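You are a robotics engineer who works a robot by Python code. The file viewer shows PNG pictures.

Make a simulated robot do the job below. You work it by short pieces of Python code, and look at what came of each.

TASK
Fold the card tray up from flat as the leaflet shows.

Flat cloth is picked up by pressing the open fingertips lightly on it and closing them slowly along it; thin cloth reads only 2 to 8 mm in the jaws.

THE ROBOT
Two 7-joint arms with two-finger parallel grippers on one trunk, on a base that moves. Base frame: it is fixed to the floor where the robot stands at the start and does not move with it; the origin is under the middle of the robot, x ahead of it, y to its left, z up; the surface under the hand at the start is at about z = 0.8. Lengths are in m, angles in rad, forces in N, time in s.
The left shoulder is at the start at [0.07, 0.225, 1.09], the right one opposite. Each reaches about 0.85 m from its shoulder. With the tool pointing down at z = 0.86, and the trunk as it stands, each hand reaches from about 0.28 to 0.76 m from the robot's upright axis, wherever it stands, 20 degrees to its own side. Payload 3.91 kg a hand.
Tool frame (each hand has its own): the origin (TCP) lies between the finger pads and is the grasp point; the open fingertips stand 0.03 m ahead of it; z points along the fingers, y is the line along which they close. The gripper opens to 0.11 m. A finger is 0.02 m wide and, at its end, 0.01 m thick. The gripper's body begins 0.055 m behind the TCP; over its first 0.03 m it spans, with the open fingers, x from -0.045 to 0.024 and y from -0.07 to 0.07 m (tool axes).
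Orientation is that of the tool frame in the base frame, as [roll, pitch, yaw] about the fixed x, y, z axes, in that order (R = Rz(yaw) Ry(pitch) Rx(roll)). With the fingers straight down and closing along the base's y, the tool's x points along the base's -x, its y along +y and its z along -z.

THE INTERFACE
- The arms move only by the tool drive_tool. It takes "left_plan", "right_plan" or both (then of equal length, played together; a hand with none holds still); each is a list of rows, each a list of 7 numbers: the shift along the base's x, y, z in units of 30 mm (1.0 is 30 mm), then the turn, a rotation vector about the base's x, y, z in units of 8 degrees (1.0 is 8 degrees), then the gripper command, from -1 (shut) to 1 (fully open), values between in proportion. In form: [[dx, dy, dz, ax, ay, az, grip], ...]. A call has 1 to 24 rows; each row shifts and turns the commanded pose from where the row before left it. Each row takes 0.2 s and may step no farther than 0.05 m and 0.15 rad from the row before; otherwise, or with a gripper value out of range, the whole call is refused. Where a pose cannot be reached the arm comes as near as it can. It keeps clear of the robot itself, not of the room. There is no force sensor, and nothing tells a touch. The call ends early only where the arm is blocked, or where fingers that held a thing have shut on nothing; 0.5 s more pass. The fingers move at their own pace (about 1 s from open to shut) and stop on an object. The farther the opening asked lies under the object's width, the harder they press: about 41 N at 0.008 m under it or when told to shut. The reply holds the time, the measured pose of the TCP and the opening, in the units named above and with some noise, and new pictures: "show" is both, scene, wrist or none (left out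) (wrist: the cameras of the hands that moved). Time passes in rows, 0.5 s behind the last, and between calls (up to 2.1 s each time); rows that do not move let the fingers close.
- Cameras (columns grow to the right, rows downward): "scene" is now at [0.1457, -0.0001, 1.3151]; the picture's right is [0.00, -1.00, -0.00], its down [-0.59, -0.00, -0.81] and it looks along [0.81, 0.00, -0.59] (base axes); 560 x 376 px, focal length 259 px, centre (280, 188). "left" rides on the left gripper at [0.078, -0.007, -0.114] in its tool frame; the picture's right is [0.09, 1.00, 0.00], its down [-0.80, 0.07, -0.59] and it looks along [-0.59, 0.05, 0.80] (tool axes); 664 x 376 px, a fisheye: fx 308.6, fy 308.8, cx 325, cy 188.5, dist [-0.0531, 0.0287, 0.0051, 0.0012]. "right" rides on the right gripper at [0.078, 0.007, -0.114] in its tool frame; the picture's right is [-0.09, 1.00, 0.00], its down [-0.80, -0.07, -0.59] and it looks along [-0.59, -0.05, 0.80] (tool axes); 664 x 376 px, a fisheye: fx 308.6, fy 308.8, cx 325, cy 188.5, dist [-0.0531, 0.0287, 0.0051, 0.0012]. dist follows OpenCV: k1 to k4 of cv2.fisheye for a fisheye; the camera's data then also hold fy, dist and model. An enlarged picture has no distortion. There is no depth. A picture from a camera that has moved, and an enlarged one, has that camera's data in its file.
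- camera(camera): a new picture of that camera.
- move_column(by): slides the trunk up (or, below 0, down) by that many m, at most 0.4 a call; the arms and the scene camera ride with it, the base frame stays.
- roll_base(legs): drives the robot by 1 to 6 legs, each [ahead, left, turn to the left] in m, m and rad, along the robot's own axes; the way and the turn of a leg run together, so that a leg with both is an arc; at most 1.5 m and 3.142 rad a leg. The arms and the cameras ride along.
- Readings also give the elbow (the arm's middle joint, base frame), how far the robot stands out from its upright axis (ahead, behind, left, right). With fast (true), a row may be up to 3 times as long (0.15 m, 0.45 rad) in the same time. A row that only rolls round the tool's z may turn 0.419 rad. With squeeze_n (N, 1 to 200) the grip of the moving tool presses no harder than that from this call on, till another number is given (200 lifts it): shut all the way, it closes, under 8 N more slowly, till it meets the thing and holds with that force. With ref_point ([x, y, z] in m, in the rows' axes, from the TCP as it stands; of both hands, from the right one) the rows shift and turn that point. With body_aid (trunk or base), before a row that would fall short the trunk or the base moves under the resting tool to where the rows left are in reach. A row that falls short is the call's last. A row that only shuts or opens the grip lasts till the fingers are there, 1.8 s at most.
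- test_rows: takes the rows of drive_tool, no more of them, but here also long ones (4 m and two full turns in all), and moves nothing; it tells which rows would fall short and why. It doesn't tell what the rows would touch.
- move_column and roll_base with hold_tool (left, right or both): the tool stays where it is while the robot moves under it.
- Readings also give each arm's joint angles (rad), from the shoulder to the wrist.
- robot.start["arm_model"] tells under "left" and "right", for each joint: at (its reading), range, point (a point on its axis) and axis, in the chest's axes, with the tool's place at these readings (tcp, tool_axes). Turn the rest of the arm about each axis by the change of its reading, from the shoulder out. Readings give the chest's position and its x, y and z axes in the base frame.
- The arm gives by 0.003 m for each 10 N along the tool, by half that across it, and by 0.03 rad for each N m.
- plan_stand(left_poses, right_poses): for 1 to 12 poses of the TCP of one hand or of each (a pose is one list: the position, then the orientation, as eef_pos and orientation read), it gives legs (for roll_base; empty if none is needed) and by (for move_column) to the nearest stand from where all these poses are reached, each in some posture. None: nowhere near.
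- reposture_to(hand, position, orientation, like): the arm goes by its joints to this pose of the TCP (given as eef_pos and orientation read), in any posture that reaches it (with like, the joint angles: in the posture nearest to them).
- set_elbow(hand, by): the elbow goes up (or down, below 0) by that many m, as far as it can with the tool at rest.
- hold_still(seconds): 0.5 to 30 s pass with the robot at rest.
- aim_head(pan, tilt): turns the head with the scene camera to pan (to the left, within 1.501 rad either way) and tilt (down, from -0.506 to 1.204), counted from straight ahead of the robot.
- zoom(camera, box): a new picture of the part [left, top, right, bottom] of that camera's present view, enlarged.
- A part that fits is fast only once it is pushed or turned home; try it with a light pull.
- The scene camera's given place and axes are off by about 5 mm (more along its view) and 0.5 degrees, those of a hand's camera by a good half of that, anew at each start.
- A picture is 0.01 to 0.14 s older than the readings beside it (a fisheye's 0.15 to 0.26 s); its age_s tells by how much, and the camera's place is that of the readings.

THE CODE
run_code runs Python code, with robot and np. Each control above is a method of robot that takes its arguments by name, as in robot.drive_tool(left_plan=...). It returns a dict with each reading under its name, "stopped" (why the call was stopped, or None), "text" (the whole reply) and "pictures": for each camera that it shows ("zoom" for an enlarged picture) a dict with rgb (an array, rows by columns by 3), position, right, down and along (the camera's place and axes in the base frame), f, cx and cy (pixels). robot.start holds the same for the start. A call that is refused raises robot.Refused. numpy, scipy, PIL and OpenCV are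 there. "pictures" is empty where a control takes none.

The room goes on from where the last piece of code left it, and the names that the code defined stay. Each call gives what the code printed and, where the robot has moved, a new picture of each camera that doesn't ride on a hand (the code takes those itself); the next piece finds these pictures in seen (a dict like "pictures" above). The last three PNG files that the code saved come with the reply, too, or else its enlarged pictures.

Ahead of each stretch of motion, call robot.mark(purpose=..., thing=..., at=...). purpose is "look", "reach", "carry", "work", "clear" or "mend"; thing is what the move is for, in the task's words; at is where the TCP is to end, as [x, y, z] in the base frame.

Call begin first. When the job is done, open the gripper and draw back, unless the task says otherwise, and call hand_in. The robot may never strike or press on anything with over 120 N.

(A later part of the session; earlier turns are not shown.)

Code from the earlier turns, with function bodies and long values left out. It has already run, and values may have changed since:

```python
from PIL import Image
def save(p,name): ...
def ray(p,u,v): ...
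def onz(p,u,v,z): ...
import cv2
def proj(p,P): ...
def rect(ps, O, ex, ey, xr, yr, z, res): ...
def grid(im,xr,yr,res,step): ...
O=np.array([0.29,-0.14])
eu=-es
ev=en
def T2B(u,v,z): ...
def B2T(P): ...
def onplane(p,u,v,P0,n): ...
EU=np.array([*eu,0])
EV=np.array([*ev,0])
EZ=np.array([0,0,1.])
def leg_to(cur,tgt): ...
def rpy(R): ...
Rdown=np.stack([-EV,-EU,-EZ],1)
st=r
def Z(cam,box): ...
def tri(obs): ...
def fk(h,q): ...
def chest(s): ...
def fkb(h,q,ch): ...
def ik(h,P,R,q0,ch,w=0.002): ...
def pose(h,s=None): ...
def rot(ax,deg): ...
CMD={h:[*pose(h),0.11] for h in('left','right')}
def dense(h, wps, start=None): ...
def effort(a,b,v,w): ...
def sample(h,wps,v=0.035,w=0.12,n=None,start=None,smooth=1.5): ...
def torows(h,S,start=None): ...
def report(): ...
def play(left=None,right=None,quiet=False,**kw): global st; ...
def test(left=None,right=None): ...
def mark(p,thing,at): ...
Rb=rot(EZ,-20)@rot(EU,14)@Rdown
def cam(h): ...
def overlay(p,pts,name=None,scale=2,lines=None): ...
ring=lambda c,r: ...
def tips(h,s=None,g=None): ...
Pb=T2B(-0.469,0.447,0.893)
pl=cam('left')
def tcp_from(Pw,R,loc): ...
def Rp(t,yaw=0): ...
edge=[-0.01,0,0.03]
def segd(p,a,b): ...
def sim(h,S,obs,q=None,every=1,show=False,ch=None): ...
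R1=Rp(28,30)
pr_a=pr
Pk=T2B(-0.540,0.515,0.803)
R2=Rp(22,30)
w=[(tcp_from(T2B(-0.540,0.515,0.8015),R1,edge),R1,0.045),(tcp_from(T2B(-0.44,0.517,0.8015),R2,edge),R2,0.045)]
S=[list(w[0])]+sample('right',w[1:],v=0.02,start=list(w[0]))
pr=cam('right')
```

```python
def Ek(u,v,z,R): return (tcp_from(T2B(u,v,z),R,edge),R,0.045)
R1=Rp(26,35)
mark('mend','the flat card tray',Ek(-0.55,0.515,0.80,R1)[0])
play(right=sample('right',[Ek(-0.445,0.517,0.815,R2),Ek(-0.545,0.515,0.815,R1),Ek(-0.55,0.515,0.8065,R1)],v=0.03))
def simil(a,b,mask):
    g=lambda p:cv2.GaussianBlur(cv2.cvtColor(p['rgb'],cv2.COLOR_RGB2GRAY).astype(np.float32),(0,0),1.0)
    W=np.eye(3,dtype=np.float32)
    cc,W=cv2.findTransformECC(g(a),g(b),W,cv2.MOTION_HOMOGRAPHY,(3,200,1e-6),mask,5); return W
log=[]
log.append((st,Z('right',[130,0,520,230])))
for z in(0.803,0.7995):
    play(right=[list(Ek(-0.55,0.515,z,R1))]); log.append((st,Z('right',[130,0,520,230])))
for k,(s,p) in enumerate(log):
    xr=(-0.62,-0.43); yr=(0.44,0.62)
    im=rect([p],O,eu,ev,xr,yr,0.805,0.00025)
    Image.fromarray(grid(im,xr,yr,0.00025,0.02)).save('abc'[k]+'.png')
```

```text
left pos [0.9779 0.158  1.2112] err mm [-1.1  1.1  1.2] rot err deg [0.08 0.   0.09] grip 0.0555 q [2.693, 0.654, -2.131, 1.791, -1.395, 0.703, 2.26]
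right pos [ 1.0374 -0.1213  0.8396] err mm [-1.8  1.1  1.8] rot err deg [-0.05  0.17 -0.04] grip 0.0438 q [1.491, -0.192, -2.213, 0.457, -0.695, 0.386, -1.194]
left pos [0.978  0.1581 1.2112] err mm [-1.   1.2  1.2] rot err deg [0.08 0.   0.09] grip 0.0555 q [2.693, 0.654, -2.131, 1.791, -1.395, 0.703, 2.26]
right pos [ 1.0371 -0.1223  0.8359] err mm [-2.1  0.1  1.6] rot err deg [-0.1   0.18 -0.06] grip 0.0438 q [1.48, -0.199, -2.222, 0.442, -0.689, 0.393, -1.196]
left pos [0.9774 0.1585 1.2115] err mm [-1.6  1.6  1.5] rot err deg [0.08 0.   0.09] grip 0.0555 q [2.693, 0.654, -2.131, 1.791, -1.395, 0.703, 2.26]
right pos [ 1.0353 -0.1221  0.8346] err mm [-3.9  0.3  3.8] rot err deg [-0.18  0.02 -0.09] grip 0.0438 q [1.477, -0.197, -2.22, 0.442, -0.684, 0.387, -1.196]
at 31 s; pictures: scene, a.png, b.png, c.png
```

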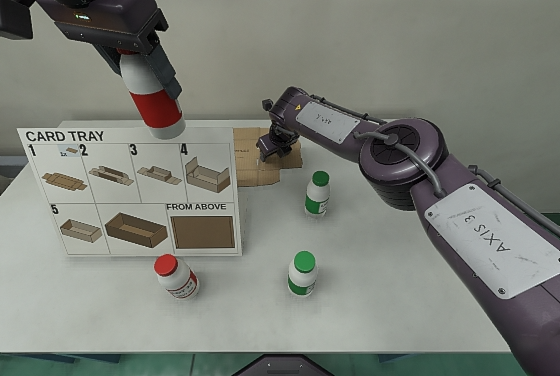

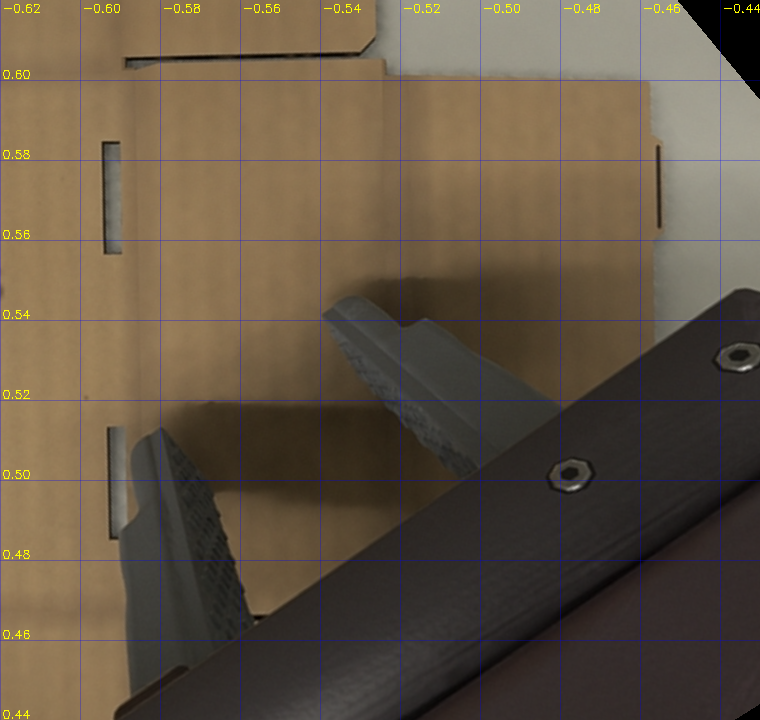

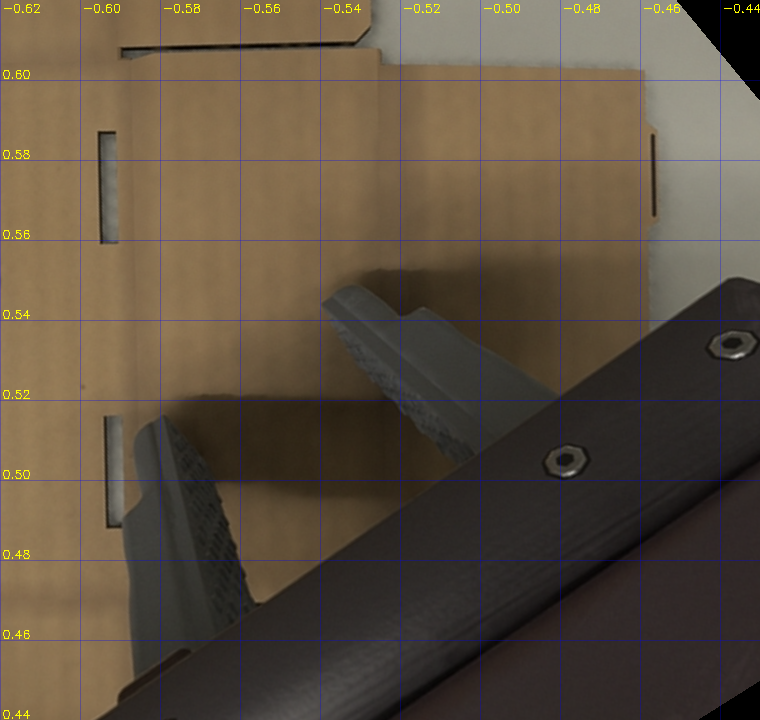

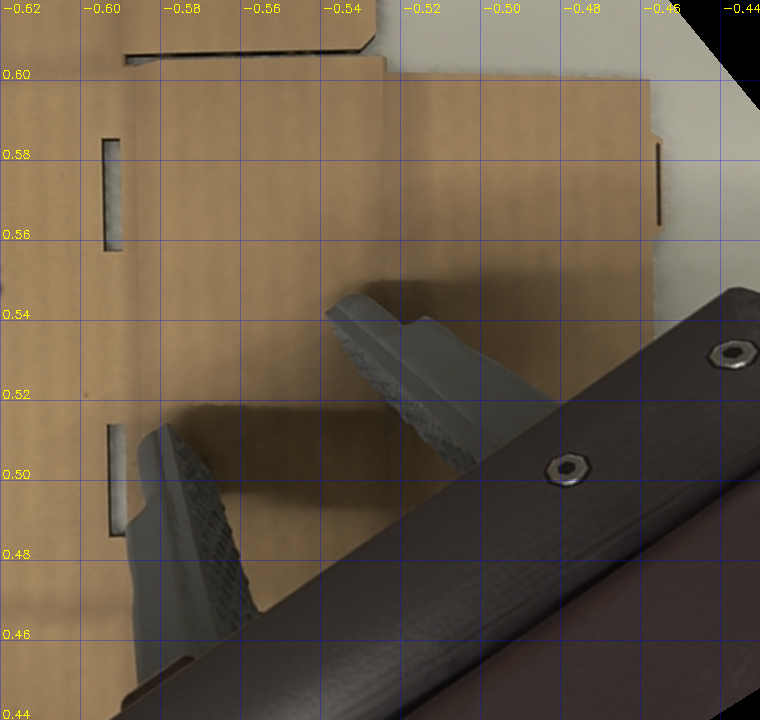

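```python
mark('carry','the flat card tray',Ek(-0.12,0.52,0.798,R1)[0])
w=[Ek(-0.55,0.515,0.798,R1),Ek(-0.47,0.518,0.798,Rp(23,35))]
play(right=[list(w[0])]+sample('right',w[1:],v=0.02,start=list(w[0])))
p=Z('right',[130,0,520,230])
xr=(-0.54,-0.35); yr=(0.44,0.62)
Image.fromarray(grid(rect([p],O,eu,ev,xr,yr,0.805,0.00025),xr,yr,0.00025,0.02)).save('a.png')
```

```text
left pos [0.9775 0.1583 1.2113] err mm [-1.5  1.4  1.3] rot err deg [0.08 0.   0.09] grip 0.0555 q [2.691, 0.654, -2.133, 1.787, -1.393, 0.703, 2.26]
right pos [ 0.9841 -0.179   0.8339] err mm [-1.7  1.8  4.4] rot err deg [-0.06 -0.49  0.07] grip 0.0437 q [1.529, -0.009, -2.199, 0.6, -0.698, 0.393, -1.271]
at 33 s; pictures: scene, a.png
```

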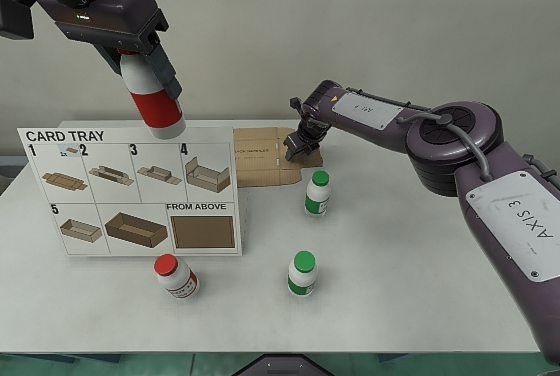

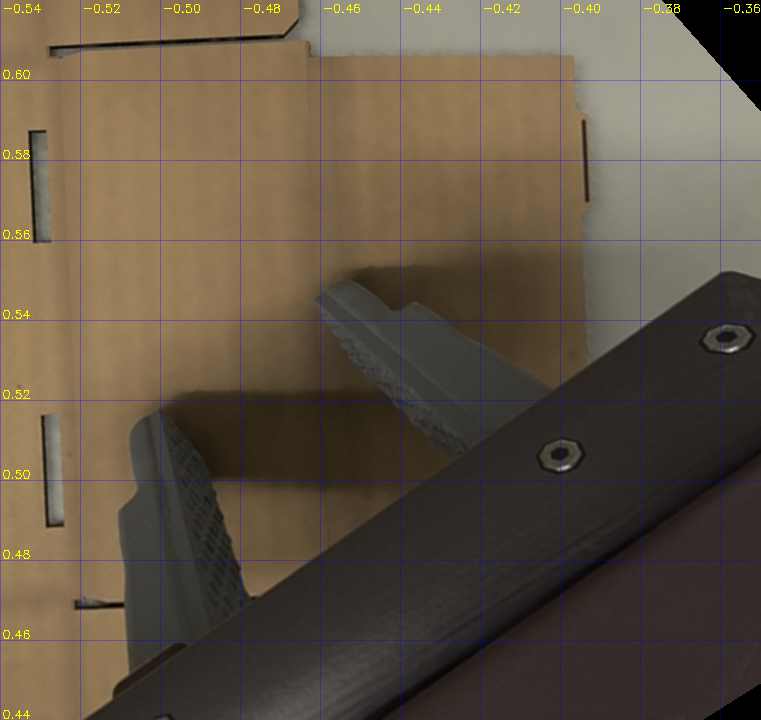

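```python
w=[Ek(-0.39,0.520,0.798,Rp(23,34))]
play(right=sample('right',w,v=0.01))
p=Z('right',[130,0,520,230])
xr=(-0.48,-0.29); yr=(0.44,0.62)
Image.fromarray(grid(rect([p],O,eu,ev,xr,yr,0.805,0.00025),xr,yr,0.00025,0.02)).save('a.png')
```

```text
left pos [0.9775 0.1584 1.2114] err mm [-1.5  1.5  1.4] rot err deg [0.08 0.   0.09] grip 0.0555 q [2.691, 0.654, -2.133, 1.787, -1.395, 0.703, 2.258]
right pos [ 0.9282 -0.2349  0.8338] err mm [-1.8  3.3  4.3] rot err deg [ 0.09 -0.52  0.16] grip 0.0437 q [1.562, 0.185, -2.19, 0.735, -0.668, 0.382, -1.337]
at 35 s; pictures: scene, a.png
```

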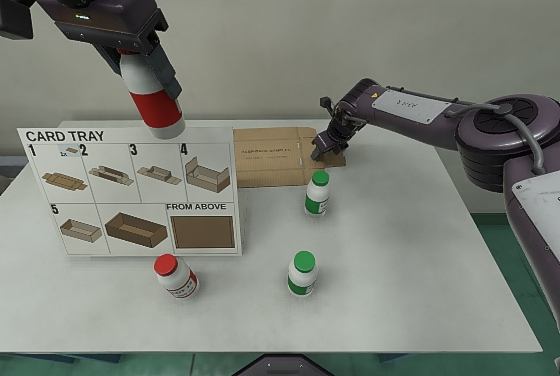

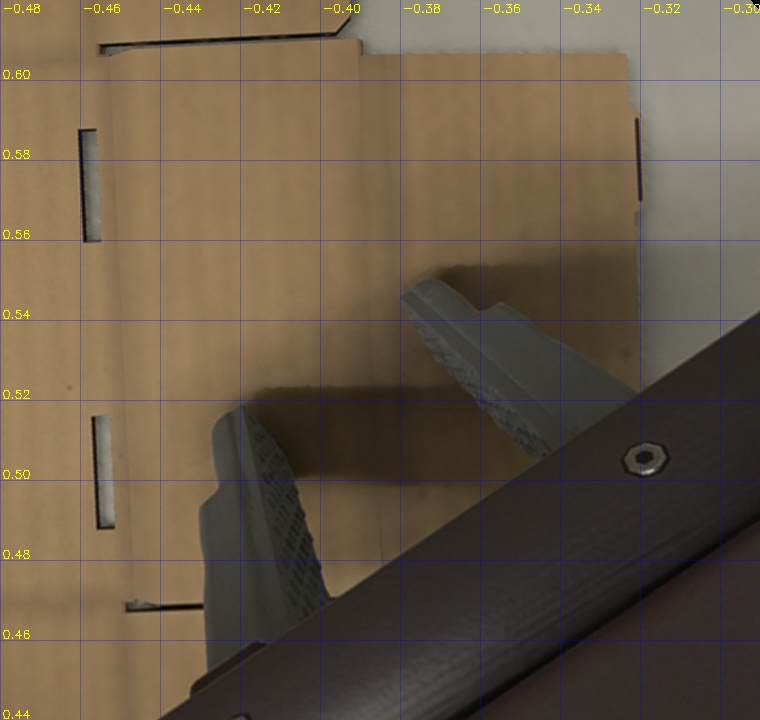

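```python
w=[Ek(-0.25,0.524,0.798,Rp(22,32)),Ek(-0.13,0.526,0.798,Rp(27,31))]
S=sample('right',w,v=0.009)
r=test(right=S)
if 'every row' in r['text']:
    play(right=S)
p=Z('scene',[225,110,425,240])
xr=(-0.65,0.05); yr=(0.3,0.75)
Image.fromarray(grid(rect([p],O,eu,ev,xr,yr,0.805,0.0007),xr,yr,0.0007,0.05)).save('a.png')
pr=cam('right')
Image.fromarray(grid(rect([pr],O,eu,ev,xr,yr,0.805,0.0007),xr,yr,0.0007,0.05)).save('b.png')
```

```text
every row is in reach
left pos [0.9779 0.158  1.2117] err mm [-1.1  1.1  1.7] rot err deg [0.08 0.   0.09] grip 0.0555 q [2.691, 0.654, -2.133, 1.787, -1.393, 0.703, 2.258]
right pos [ 0.7439 -0.4231  0.8338] err mm [-2.4  0.6  4.5] rot err deg [ 0.06 -0.3   0.06] grip 0.044 q [1.461, 0.466, -2.297, 0.414, -0.478, 0.742, -1.573]
at 42 s; pictures: scene, a.png, b.png
```

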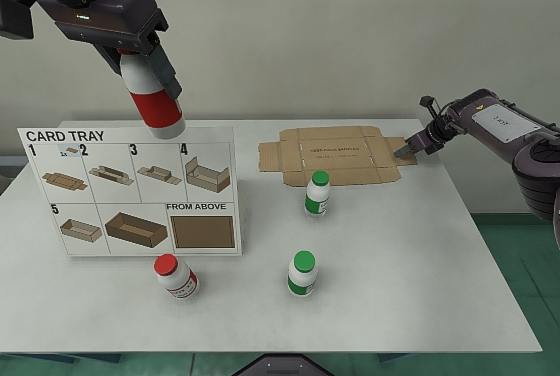

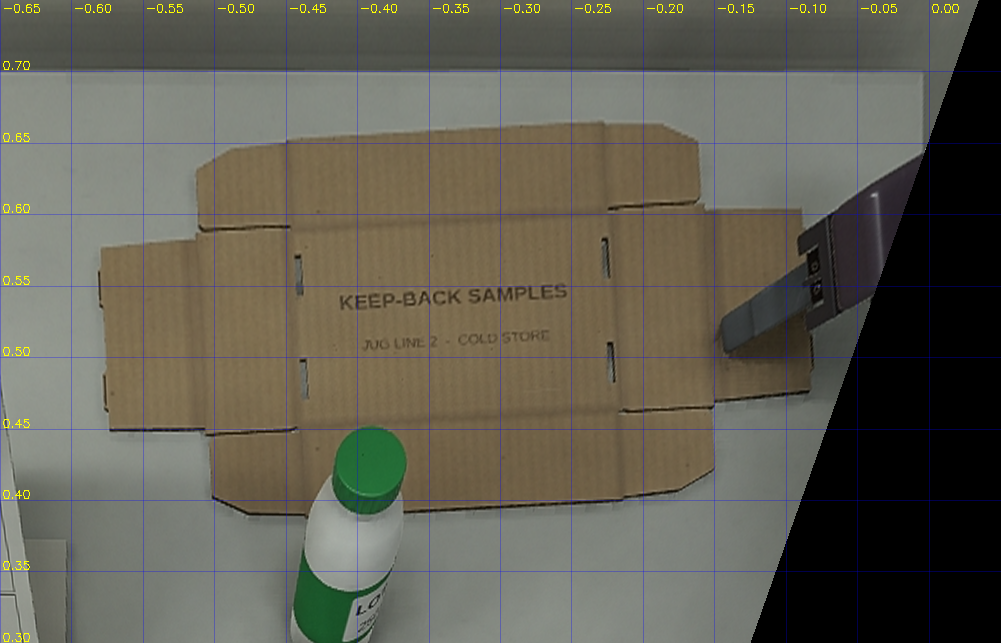

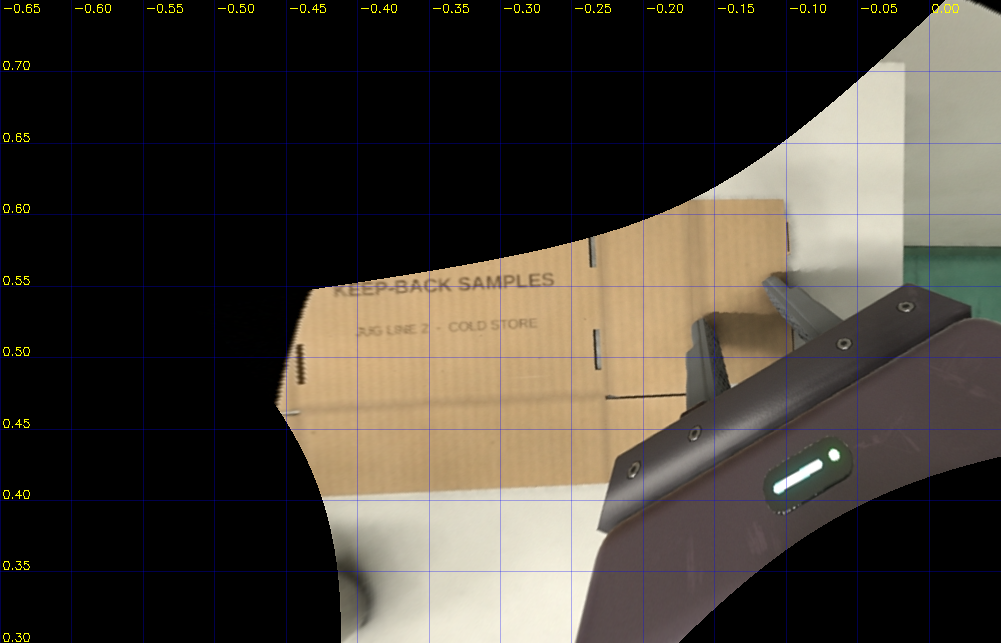

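```python
Q=np.array([(0.111,0.1325),(0.15,0.129),(0.176,0.115),(0.176,0.071),(0.248,0.064)])
OUT=np.vstack([Q,(Q*[1,-1])[::-1],-Q,(Q*[-1,1])[::-1]])
def clear(c,th,X):
    R=rot(EZ,th)[:2,:2]; P=OUT@R.T+c
    return min(segd(np.array(X),P[i],P[(i+1)%len(P)]) for i in range(len(P)))-0.028,P[:,1].max()
path=np.array([(-0.343,0.537,2.7),(-0.22,0.53,4),(-0.15,0.48,14),(-0.12,0.38,35),(-0.125,0.25,45.6),(-0.158,0.133,45.6)])
for i in range(len(path)-1):
    print([round(min(clear(x[:2],x[2],G)[0] for x in np.linspace(path[i],path[i+1],8)),3) for G in((-0.427,0.32),(-0.478,0.122))])
def Ek(u,v,z,R,g=0.09): return (tcp_from(T2B(u,v,z),R,edge),R,g)
w=[Ek(-0.135,0.526,0.825,Rp(27,31),0.05),Ek(-0.35,0.545,0.825,Rp(18,2)),Ek(-0.36,0.545,0.808,Rp(18,2))]
S=sample('right',w)
S+=[list(Ek(-0.36,0.545,0.802,Rp(18,2))),list(Ek(-0.36,0.545,0.7975,Rp(18,2)))]
w2=[Ek(-0.225,0.538,0.7975,Rp(18,3)),Ek(-0.15,0.485,0.7975,Rp(12,14))]
S2=sample('right',w2,v=0.009,start=S[-1])
r=test(right=S+S2)
if 'every row' in r['text']:
    mark('reach','the flat card tray',S[-1][0]); play(right=S)
    mark('carry','the flat card tray',T2B(-0.158,0.133,0.83)); play(right=S2)
def mapit(xr=(-0.65,0.15),yr=(-0.1,0.75),box=[250,110,560,376],name='a.png'):
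    p=Z('scene',box)
    Image.fromarray(grid(rect([p],O+0.010*eu-0.009*ev,eu,ev,xr,yr,0.805,0.001),xr,yr,0.001,0.05)).save(name)
mapit(); pr=cam('right'); overlay(pr,[],'b.png')
```

```text
[np.float64(0.048), np.float64(0.249)]
[np.float64(0.036), np.float64(0.229)]
[np.float64(0.028), np.float64(0.165)]
[np.float64(0.045), np.float64(0.105)]
[np.float64(0.108), np.float64(0.092)]
right hand would fall short: row 6, 7, 8 (row 6: joint 3 at its end (1 is at the shoulder); short by 0.015 m and 0.0 rad; another posture of the arm reaches the last pose; with body_aid the robot looks for a place from which the rows are in reach)
at 42 s; pictures: scene, a.png, b.png
```

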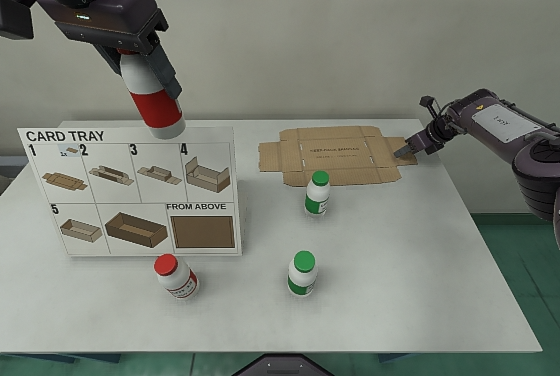

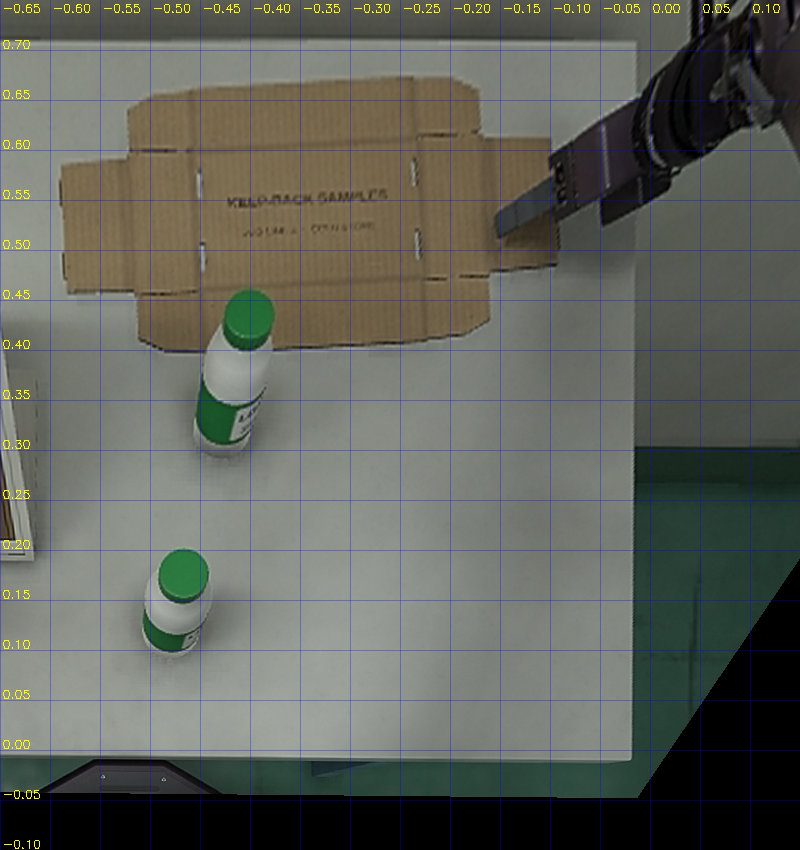

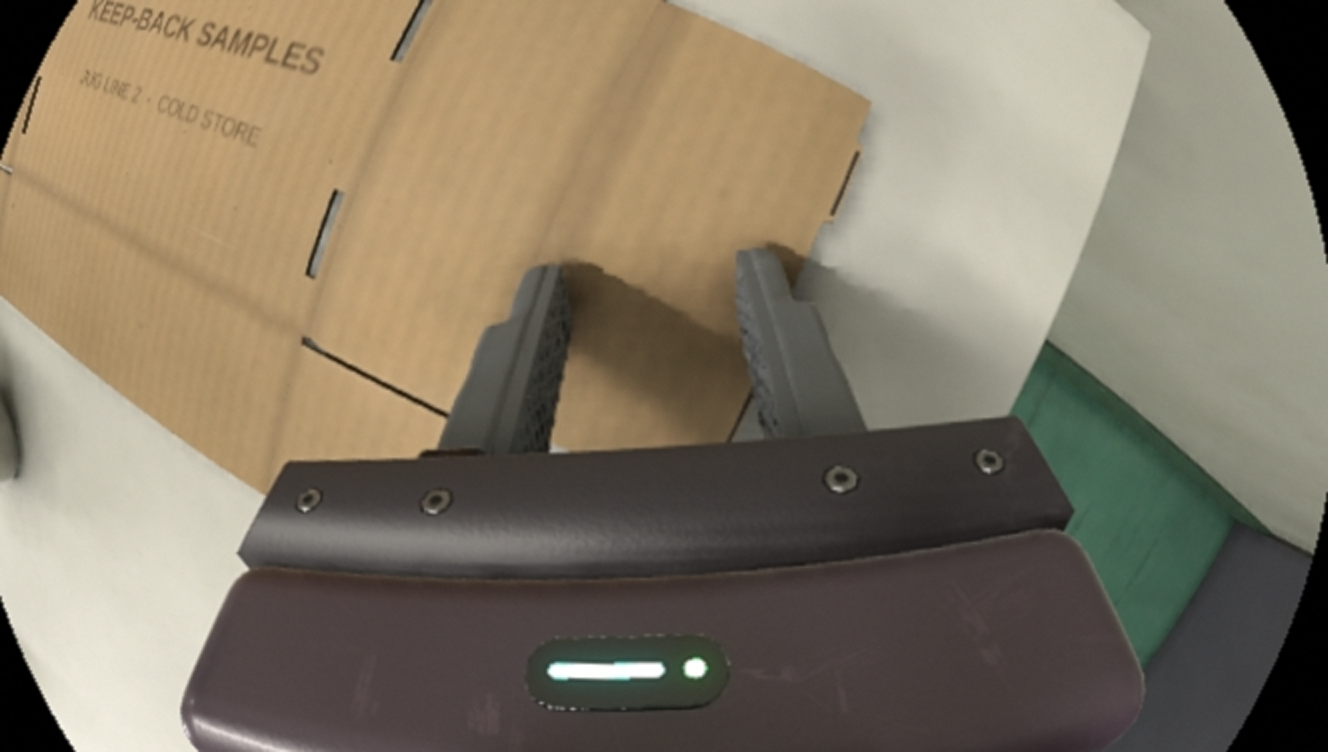

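```python
Ra=Rp(22,2)
w=[Ek(-0.135,0.526,0.825,Rp(27,31),0.05),Ek(-0.35,0.525,0.825,Ra),Ek(-0.36,0.525,0.808,Ra)]
S=sample('right',w)
S+=[list(Ek(-0.36,0.525,0.802,Ra)),list(Ek(-0.36,0.525,0.7975,Ra))]
w2=[Ek(-0.225,0.518,0.7975,Rp(20,3)),Ek(-0.148,0.467,0.7975,Rp(10,14))]
S2=sample('right',w2,v=0.009,start=S[-1])
r=test(right=S+S2)
if 'every row' in r['text']:
    mark('reach','the flat card tray',S[-1][0]); play(right=S)
    mark('carry','the flat card tray',T2B(-0.158,0.133,0.83)); play(right=S2)
mapit(); pr=cam('right'); overlay(pr,[],'b.png')
```

```text
every row is in reach
left pos [0.977  0.1599 1.2121] err mm [-2.   3.   2.1] rot err deg [ 0.  -0.1  0.1] grip 0.0555 q [2.693, 0.656, -2.133, 1.791, -1.395, 0.703, 2.26]
right pos [ 0.9097 -0.2597  0.8351] err mm [-3.4  2.2  6. ] rot err deg [-0.21 -0.19  0.05] grip 0.0899 q [1.52, 0.162, -2.047, 0.672, -0.878, 0.124, -0.949]
left pos [0.978  0.1577 1.2124] err mm [-1.   0.8  2.4] rot err deg [ 0.11 -0.05  0.1 ] grip 0.0555 q [2.693, 0.654, -2.133, 1.789, -1.395, 0.703, 2.258]
right pos [ 0.7242 -0.3724  0.8341] err mm [-2.2  0.1  5.3] rot err deg [-0.14 -0.28 -0.08] grip 0.09 q [1.569, 0.445, -2.243, 0.606, -0.929, 0.522, -1.431]
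at 51 s; pictures: scene, a.png, b.png
```

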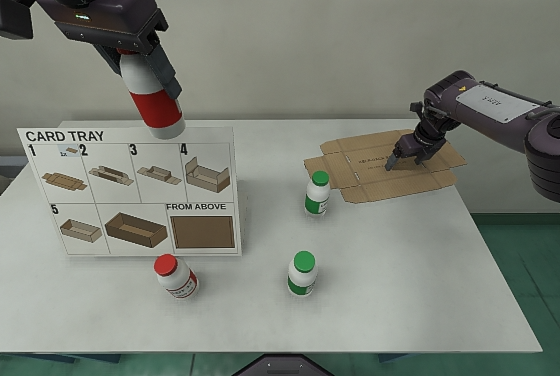

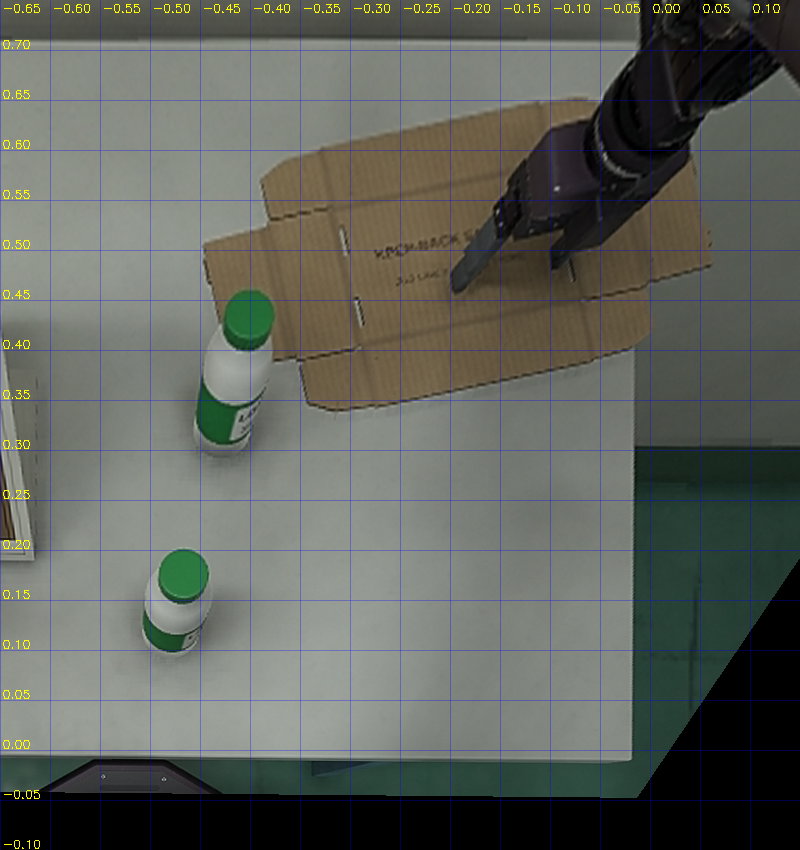

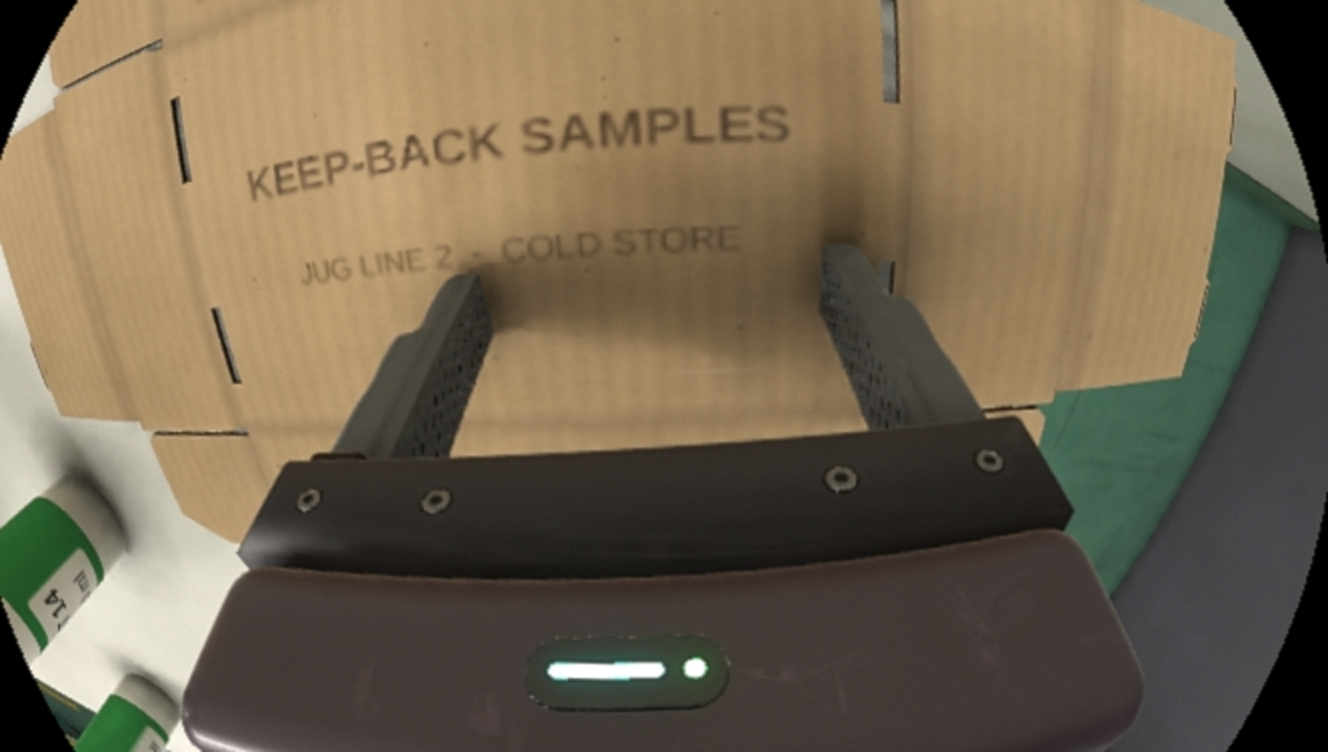

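```python
w2=[Ek(-0.098,0.465,0.7995,Rp(12,15)),Ek(-0.082,0.42,0.7995,Rp(5,25)),Ek(-0.075,0.34,0.7995,Rp(0,40))]
S2=sample('right',w2,v=0.009)
r=test(right=S2)
if 'every row' in r['text']:
    play(right=S2)
mapit(); pr=cam('right'); overlay(pr,[],'b.png')
```

```text
every row is in reach
left pos [0.9776 0.1577 1.2108] err mm [-1.4  0.8  0.8] rot err deg [ 0.11 -0.05  0.1 ] grip 0.0555 q [2.693, 0.653, -2.133, 1.785, -1.395, 0.705, 2.258]
right pos [ 0.588  -0.3307  0.8329] err mm [-3.4  0.7  3.4] rot err deg [ 0.09 -0.01 -0.19] grip 0.09 q [1.709, 0.836, -2.208, 1.107, -1.119, 0.314, -1.958]
at 56 s; pictures: scene, a.png, b.png
```

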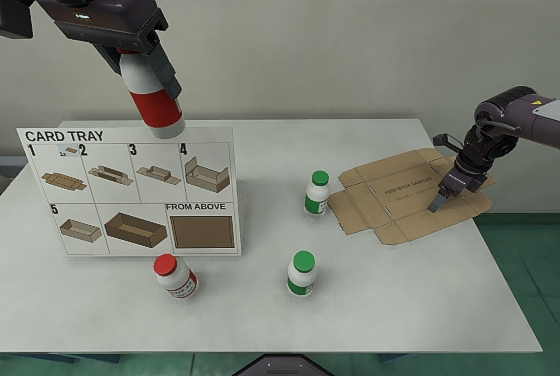

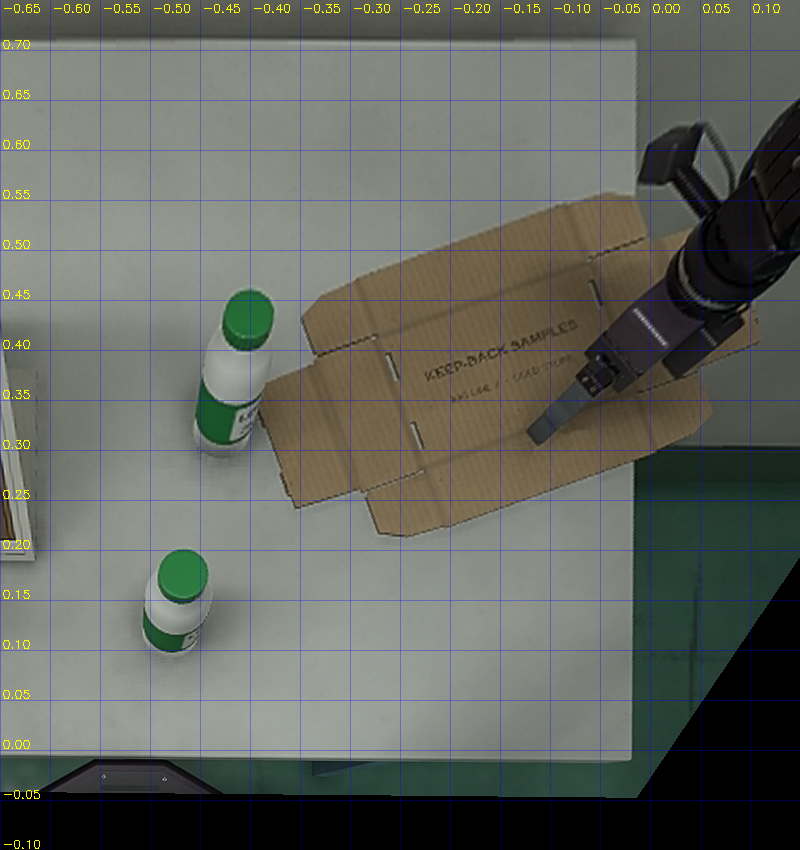

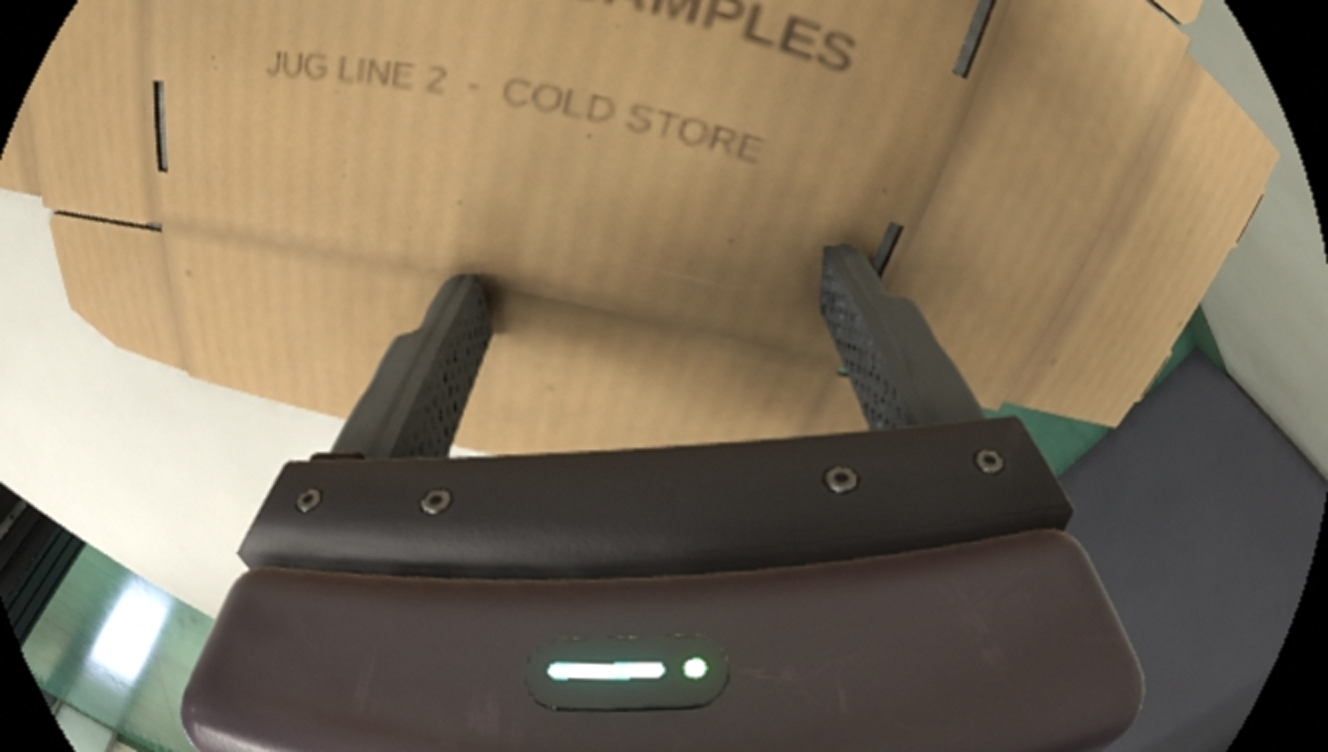

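```python
tipc=[0,0,0.03]
def Tk(u,v,z,yaw,g=0.11,t=0): 
    R=Rp(t,yaw); return [tcp_from(T2B(u,v,z),R,tipc),R,g]
w=[Tk(-0.082,0.35,0.822,40,0.095),Tk(-0.185,0.425,0.822,20),Tk(-0.189,0.43,0.808,20)]
S=sample('right',w)+[Tk(-0.189,0.43,0.803,20),Tk(-0.189,0.43,0.7995,20)]
S2=sample('right',[Tk(-0.165,0.37,0.7995,31),Tk(-0.19,0.25,0.7995,45)],v=0.008,start=S[-1])
wl=[(T2B(-0.52,0.36,1.19),Rb,0.0),(Pb+[0,0,0.16],Rb,0.0),(Pb+[0,0,0.025],Rb,0.0)]
SL=sample('left',wl,n=len(S2)-4); SL+=sample('left',[(Pb+[0,0,0.0005],Rb,0.0)],n=4,start=SL[-1])
r=test(right=S+S2,left=[CMD['left']]*len(S)+SL)
if 'every row' in r['text']:
    mark('reach','the flat card tray',S[-1][0]); play(right=S)
    mark('carry','the flat card tray, and the red bottle back to its place',S2[-1][0]); play(right=S2,left=SL)
mapit(); pr=cam('right'); overlay(pr,[],'b.png'); overlay(cam('left'),[],'c.png')
```

```text
every row is in reach
left pos [0.9777 0.1578 1.2109] err mm [-1.3  0.9  0.9] rot err deg [ 0.11 -0.05  0.1 ] grip 0.0555 q [2.695, 0.654, -2.133, 1.789, -1.396, 0.705, 2.258]
right pos [ 0.7233 -0.3145  0.834 ] err mm [-2.6  0.5  4.5] rot err deg [ 0.16 -0.01 -0.07] grip 0.11 q [1.566, 0.4, -2.124, 0.649, -1.204, 0.431, -1.593]
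left pos [ 0.9367 -0.1307  0.892 ] err mm [-1.1  0.5 -1.5] rot err deg [ 0.  -0.1  0.1] grip 0.0555 q [1.709, -0.201, -2.197, 0.738, -0.988, 0.4, 2.334]
right pos [ 0.5967 -0.1864  0.833 ] err mm [-4.  -0.7  3.5] rot err deg [ 0.03 -0.29 -0.03] grip 0.11 q [1.735, 1.052, -2.091, 1.759, -1.178, 0.007, -1.677]
at 64 s; pictures: scene, a.png, b.png, c.png
```

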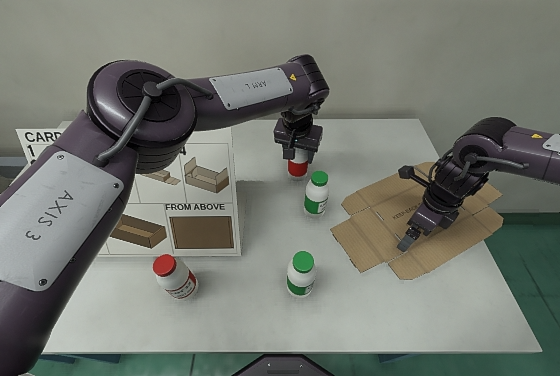

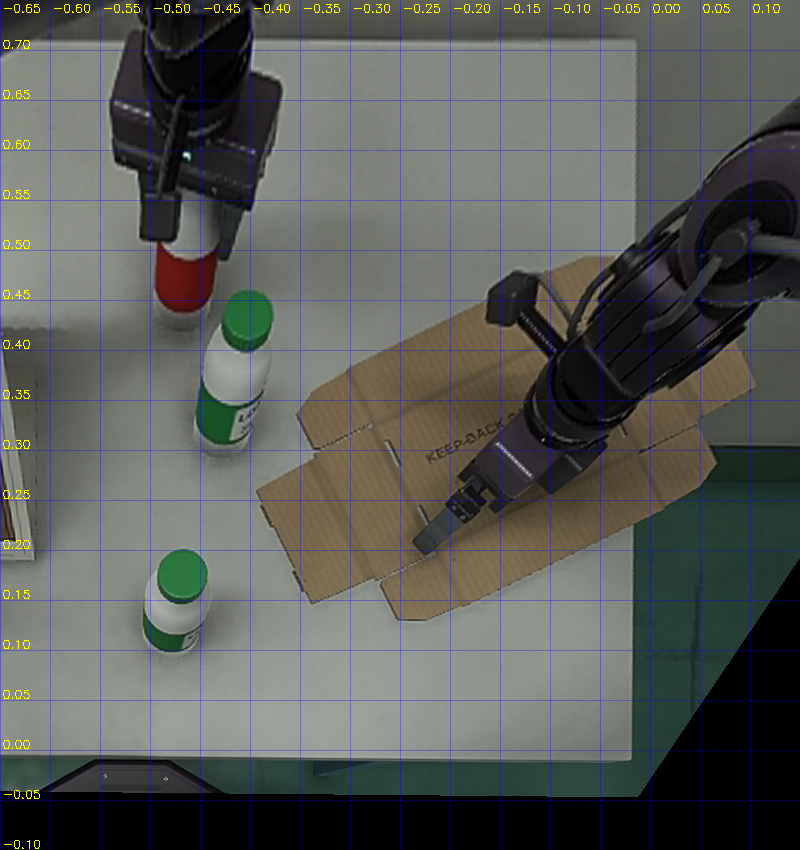

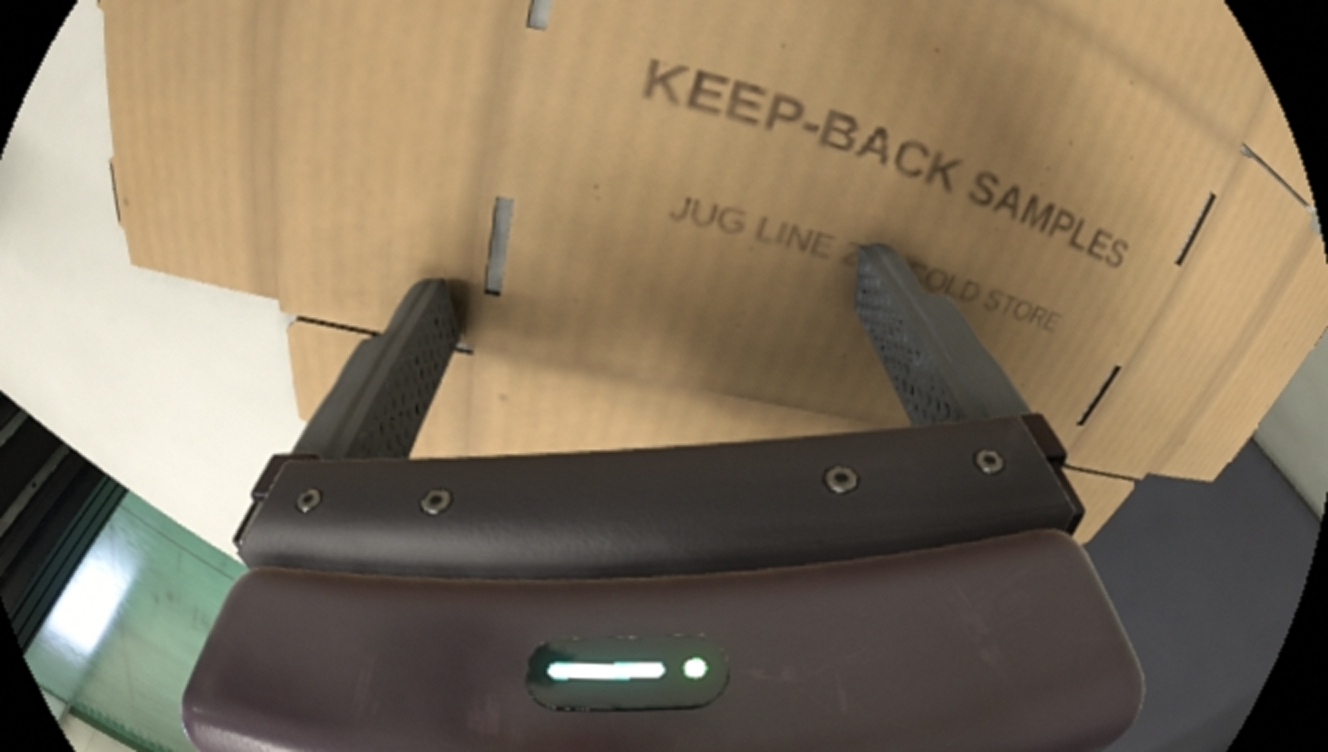

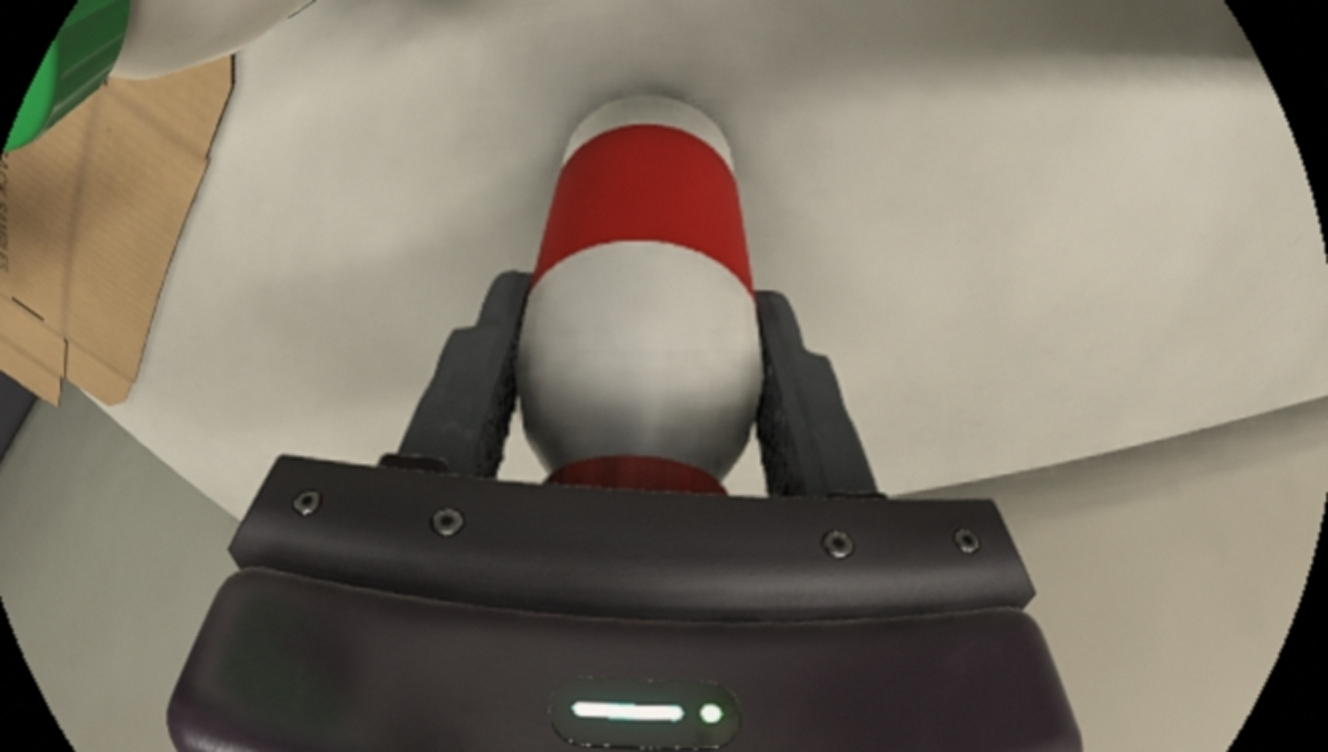

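```python
def frame(u,v,th):
    Rz=rot(EZ,th); return T2B(u,v,0),np.stack([Rz@EU,Rz@EV,EZ],1)
def CW(F,X,Y,z): return F[0]+F[1]@np.array([X,Y,z])
SG={'right':1,'left':-1}
def Rout(h): s=SG[h]; return np.array([[s,0,0],[0,-s,0],[0,0,-1.]])
def farpad(h,F,X,Y,z,t=3,g=0.11,lean=0):
    R=F[1]@rot([1,0,0],-t)@rot([0,1,0],SG[h]*lean)@Rout(h)
    return [tcp_from(CW(F,X,Y,z),R,[0,-SG[h]*g/2,0.03]),R,g]
def fit2(model,meas):
    m=np.array(model,float); q=np.array([B2T(x)[:2] for x in meas]); mc,qc=m.mean(0),q.mean(0)
    H=(m-mc).T@(q-qc); th=np.arctan2(H[0,1]-H[1,0],H[0,0]+H[1,1]); R=rot(EZ,np.degrees(th))[:2,:2]
    c=qc-R@mc; print('fit',c.round(4),np.degrees(th).round(2),'res mm',((m@R.T+c-q)*1000).round(1).tolist()); return c[0],c[1],np.degrees(th)
cp=fit2([(-0.1075,-0.036),(0.1075,0.036),(0.1075,-0.036)],[onz(pr,u/2,v/2,0.8045) for u,v in((499,246),(1197,229),(1099,396))])
F=frame(*cp)
mark('clear','the red bottle',Pb+[0,0,0.12])
play(left=[[Pb,Rb,0.095]],squeeze_n=200,quiet=True)
tl=farpad('left',F,-0.05,0.1325+0.010,0.815); tr=farpad('right',F,0.186+0.008,0.067+0.010,0.815)
up=lambda w,d:[w[0]+np.array([0,0,d]),w[1],w[2]]
SL=sample('left',[(Pb+[0,0,0.11],Rb,0.10),(T2B(-0.33,0.41,1.0),rot(EZ,-45)@rot(EU,5)@Rdown,0.11),up(tl,0.08),tl])
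SR=sample('right',[up(CMD['right'],0.03),up(tr,0.04),tr],w=0.14)
print(len(SL),len(SR))
r=test(left=SL,right=SR)
```

```text
fit [-0.1479  0.3136] 26.38 res mm [[-2.6, -1.8], [1.1, 0.8], [1.5, 1.0]]
15 18
left hand would fall short: row 6, 7, 8, 9, 10, 11, 12 (row 6: the arm would meet the robot's body; short by 0.034 m and 0.105 rad; no clear posture reaches the last pose from here; it does with the base 0.141 m ahead and -0.141 to the left; with body_aid the robot looks for a place from which the rows are in reach)
right hand would fall short: row 15, 16, 17 (row 15: joint 3 at its end (1 is at the shoulder); short by 0.02 m and 0.14 rad; another posture of the arm reaches the last pose; with body_aid the robot looks for a place from which the rows are in reach)
at 65 s; pictures: scene
```

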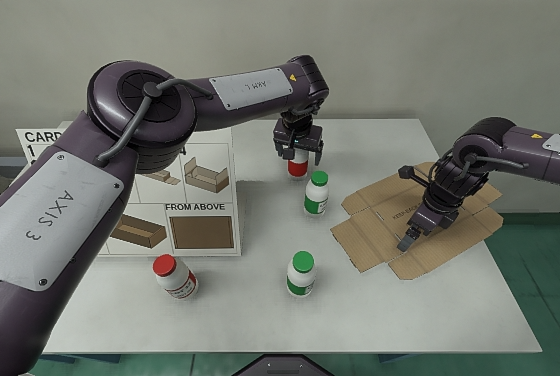

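```python
cp=(-0.145,0.314,26.4); F=frame(*cp)
def behind(c,gap,z):
    F=frame(*c); R=Rp(5,c[2]); return [tcp_from(CW(F,-0.015,0.1325+gap,z),R,edge),R,0.11]
SL=sample('left',[(Pb+[0,0,0.11],Rb,0.10),(T2B(-0.52,0.34,1.14),rot(EZ,-35)@rot(EU,5)@Rdown,0.11),(T2B(-0.70,0.21,1.14),rot(EZ,-90)@Rdown,0.06)])
SR=sample('right',[up(CMD['right'],0.022),behind(cp,0.010,0.825),behind(cp,0.010,0.806)])
SR+=[behind(cp,0.010,0.8003)]
cs=[np.array(cp)]
N=12
for k in range(N):
    c=cs[-1].copy(); c[2]+=(45.6-cp[2])/N; a_=np.radians(c[2]-15); c[:2]+=0.135/N*np.array([np.sin(a_),-np.cos(a_)]); cs.append(c)
print(cs[-1])
S2=sample('right',[behind(c,0,0.8003) for c in cs],v=0.014,start=SR[-1])
r=test(left=SL,right=SR+[SR[-1]]*(len(SL)-len(SR))+S2)
if 'every row' in r['text']:
    mark('reach','the flat card tray',SR[-1][0]); play(left=SL,right=SR)
    mark('carry','the flat card tray',S2[-1][0]); play(right=S2)
mapit(); pr=cam('right'); overlay(pr,[],'b.png')
```

```text
[-0.09509797  0.18923602 45.6       ]
every row is in reach
left pos [0.9353 0.203  1.1394] err mm [-1.8  3.3 -0.6] rot err deg [-0.23 -0.06  0.06] grip 0.0599 q [2.765, 0.607, -2.316, 2.007, -1.262, 0.843, 1.176]
right pos [ 0.7592 -0.2967  0.8316] err mm [-0.5  1.3  0.5] rot err deg [-0.03  0.03  0.  ] grip 0.11 q [1.569, 0.435, -2.049, 0.785, -1.122, 0.332, -1.599]
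left pos [0.936  0.2004 1.1404] err mm [-1.1  0.7  0.4] rot err deg [-0.23 -0.06  0.06] grip 0.0599 q [2.765, 0.6, -2.318, 1.997, -1.265, 0.85, 1.169]
right pos [ 0.6291 -0.193   0.8317] err mm [-1.1  0.7  0.6] rot err deg [ 0.26  0.07 -0.15] grip 0.11 q [1.721, 1.009, -2.077, 1.702, -1.1, 0.042, -1.689]
at 74 s; pictures: scene, a.png, b.png
```

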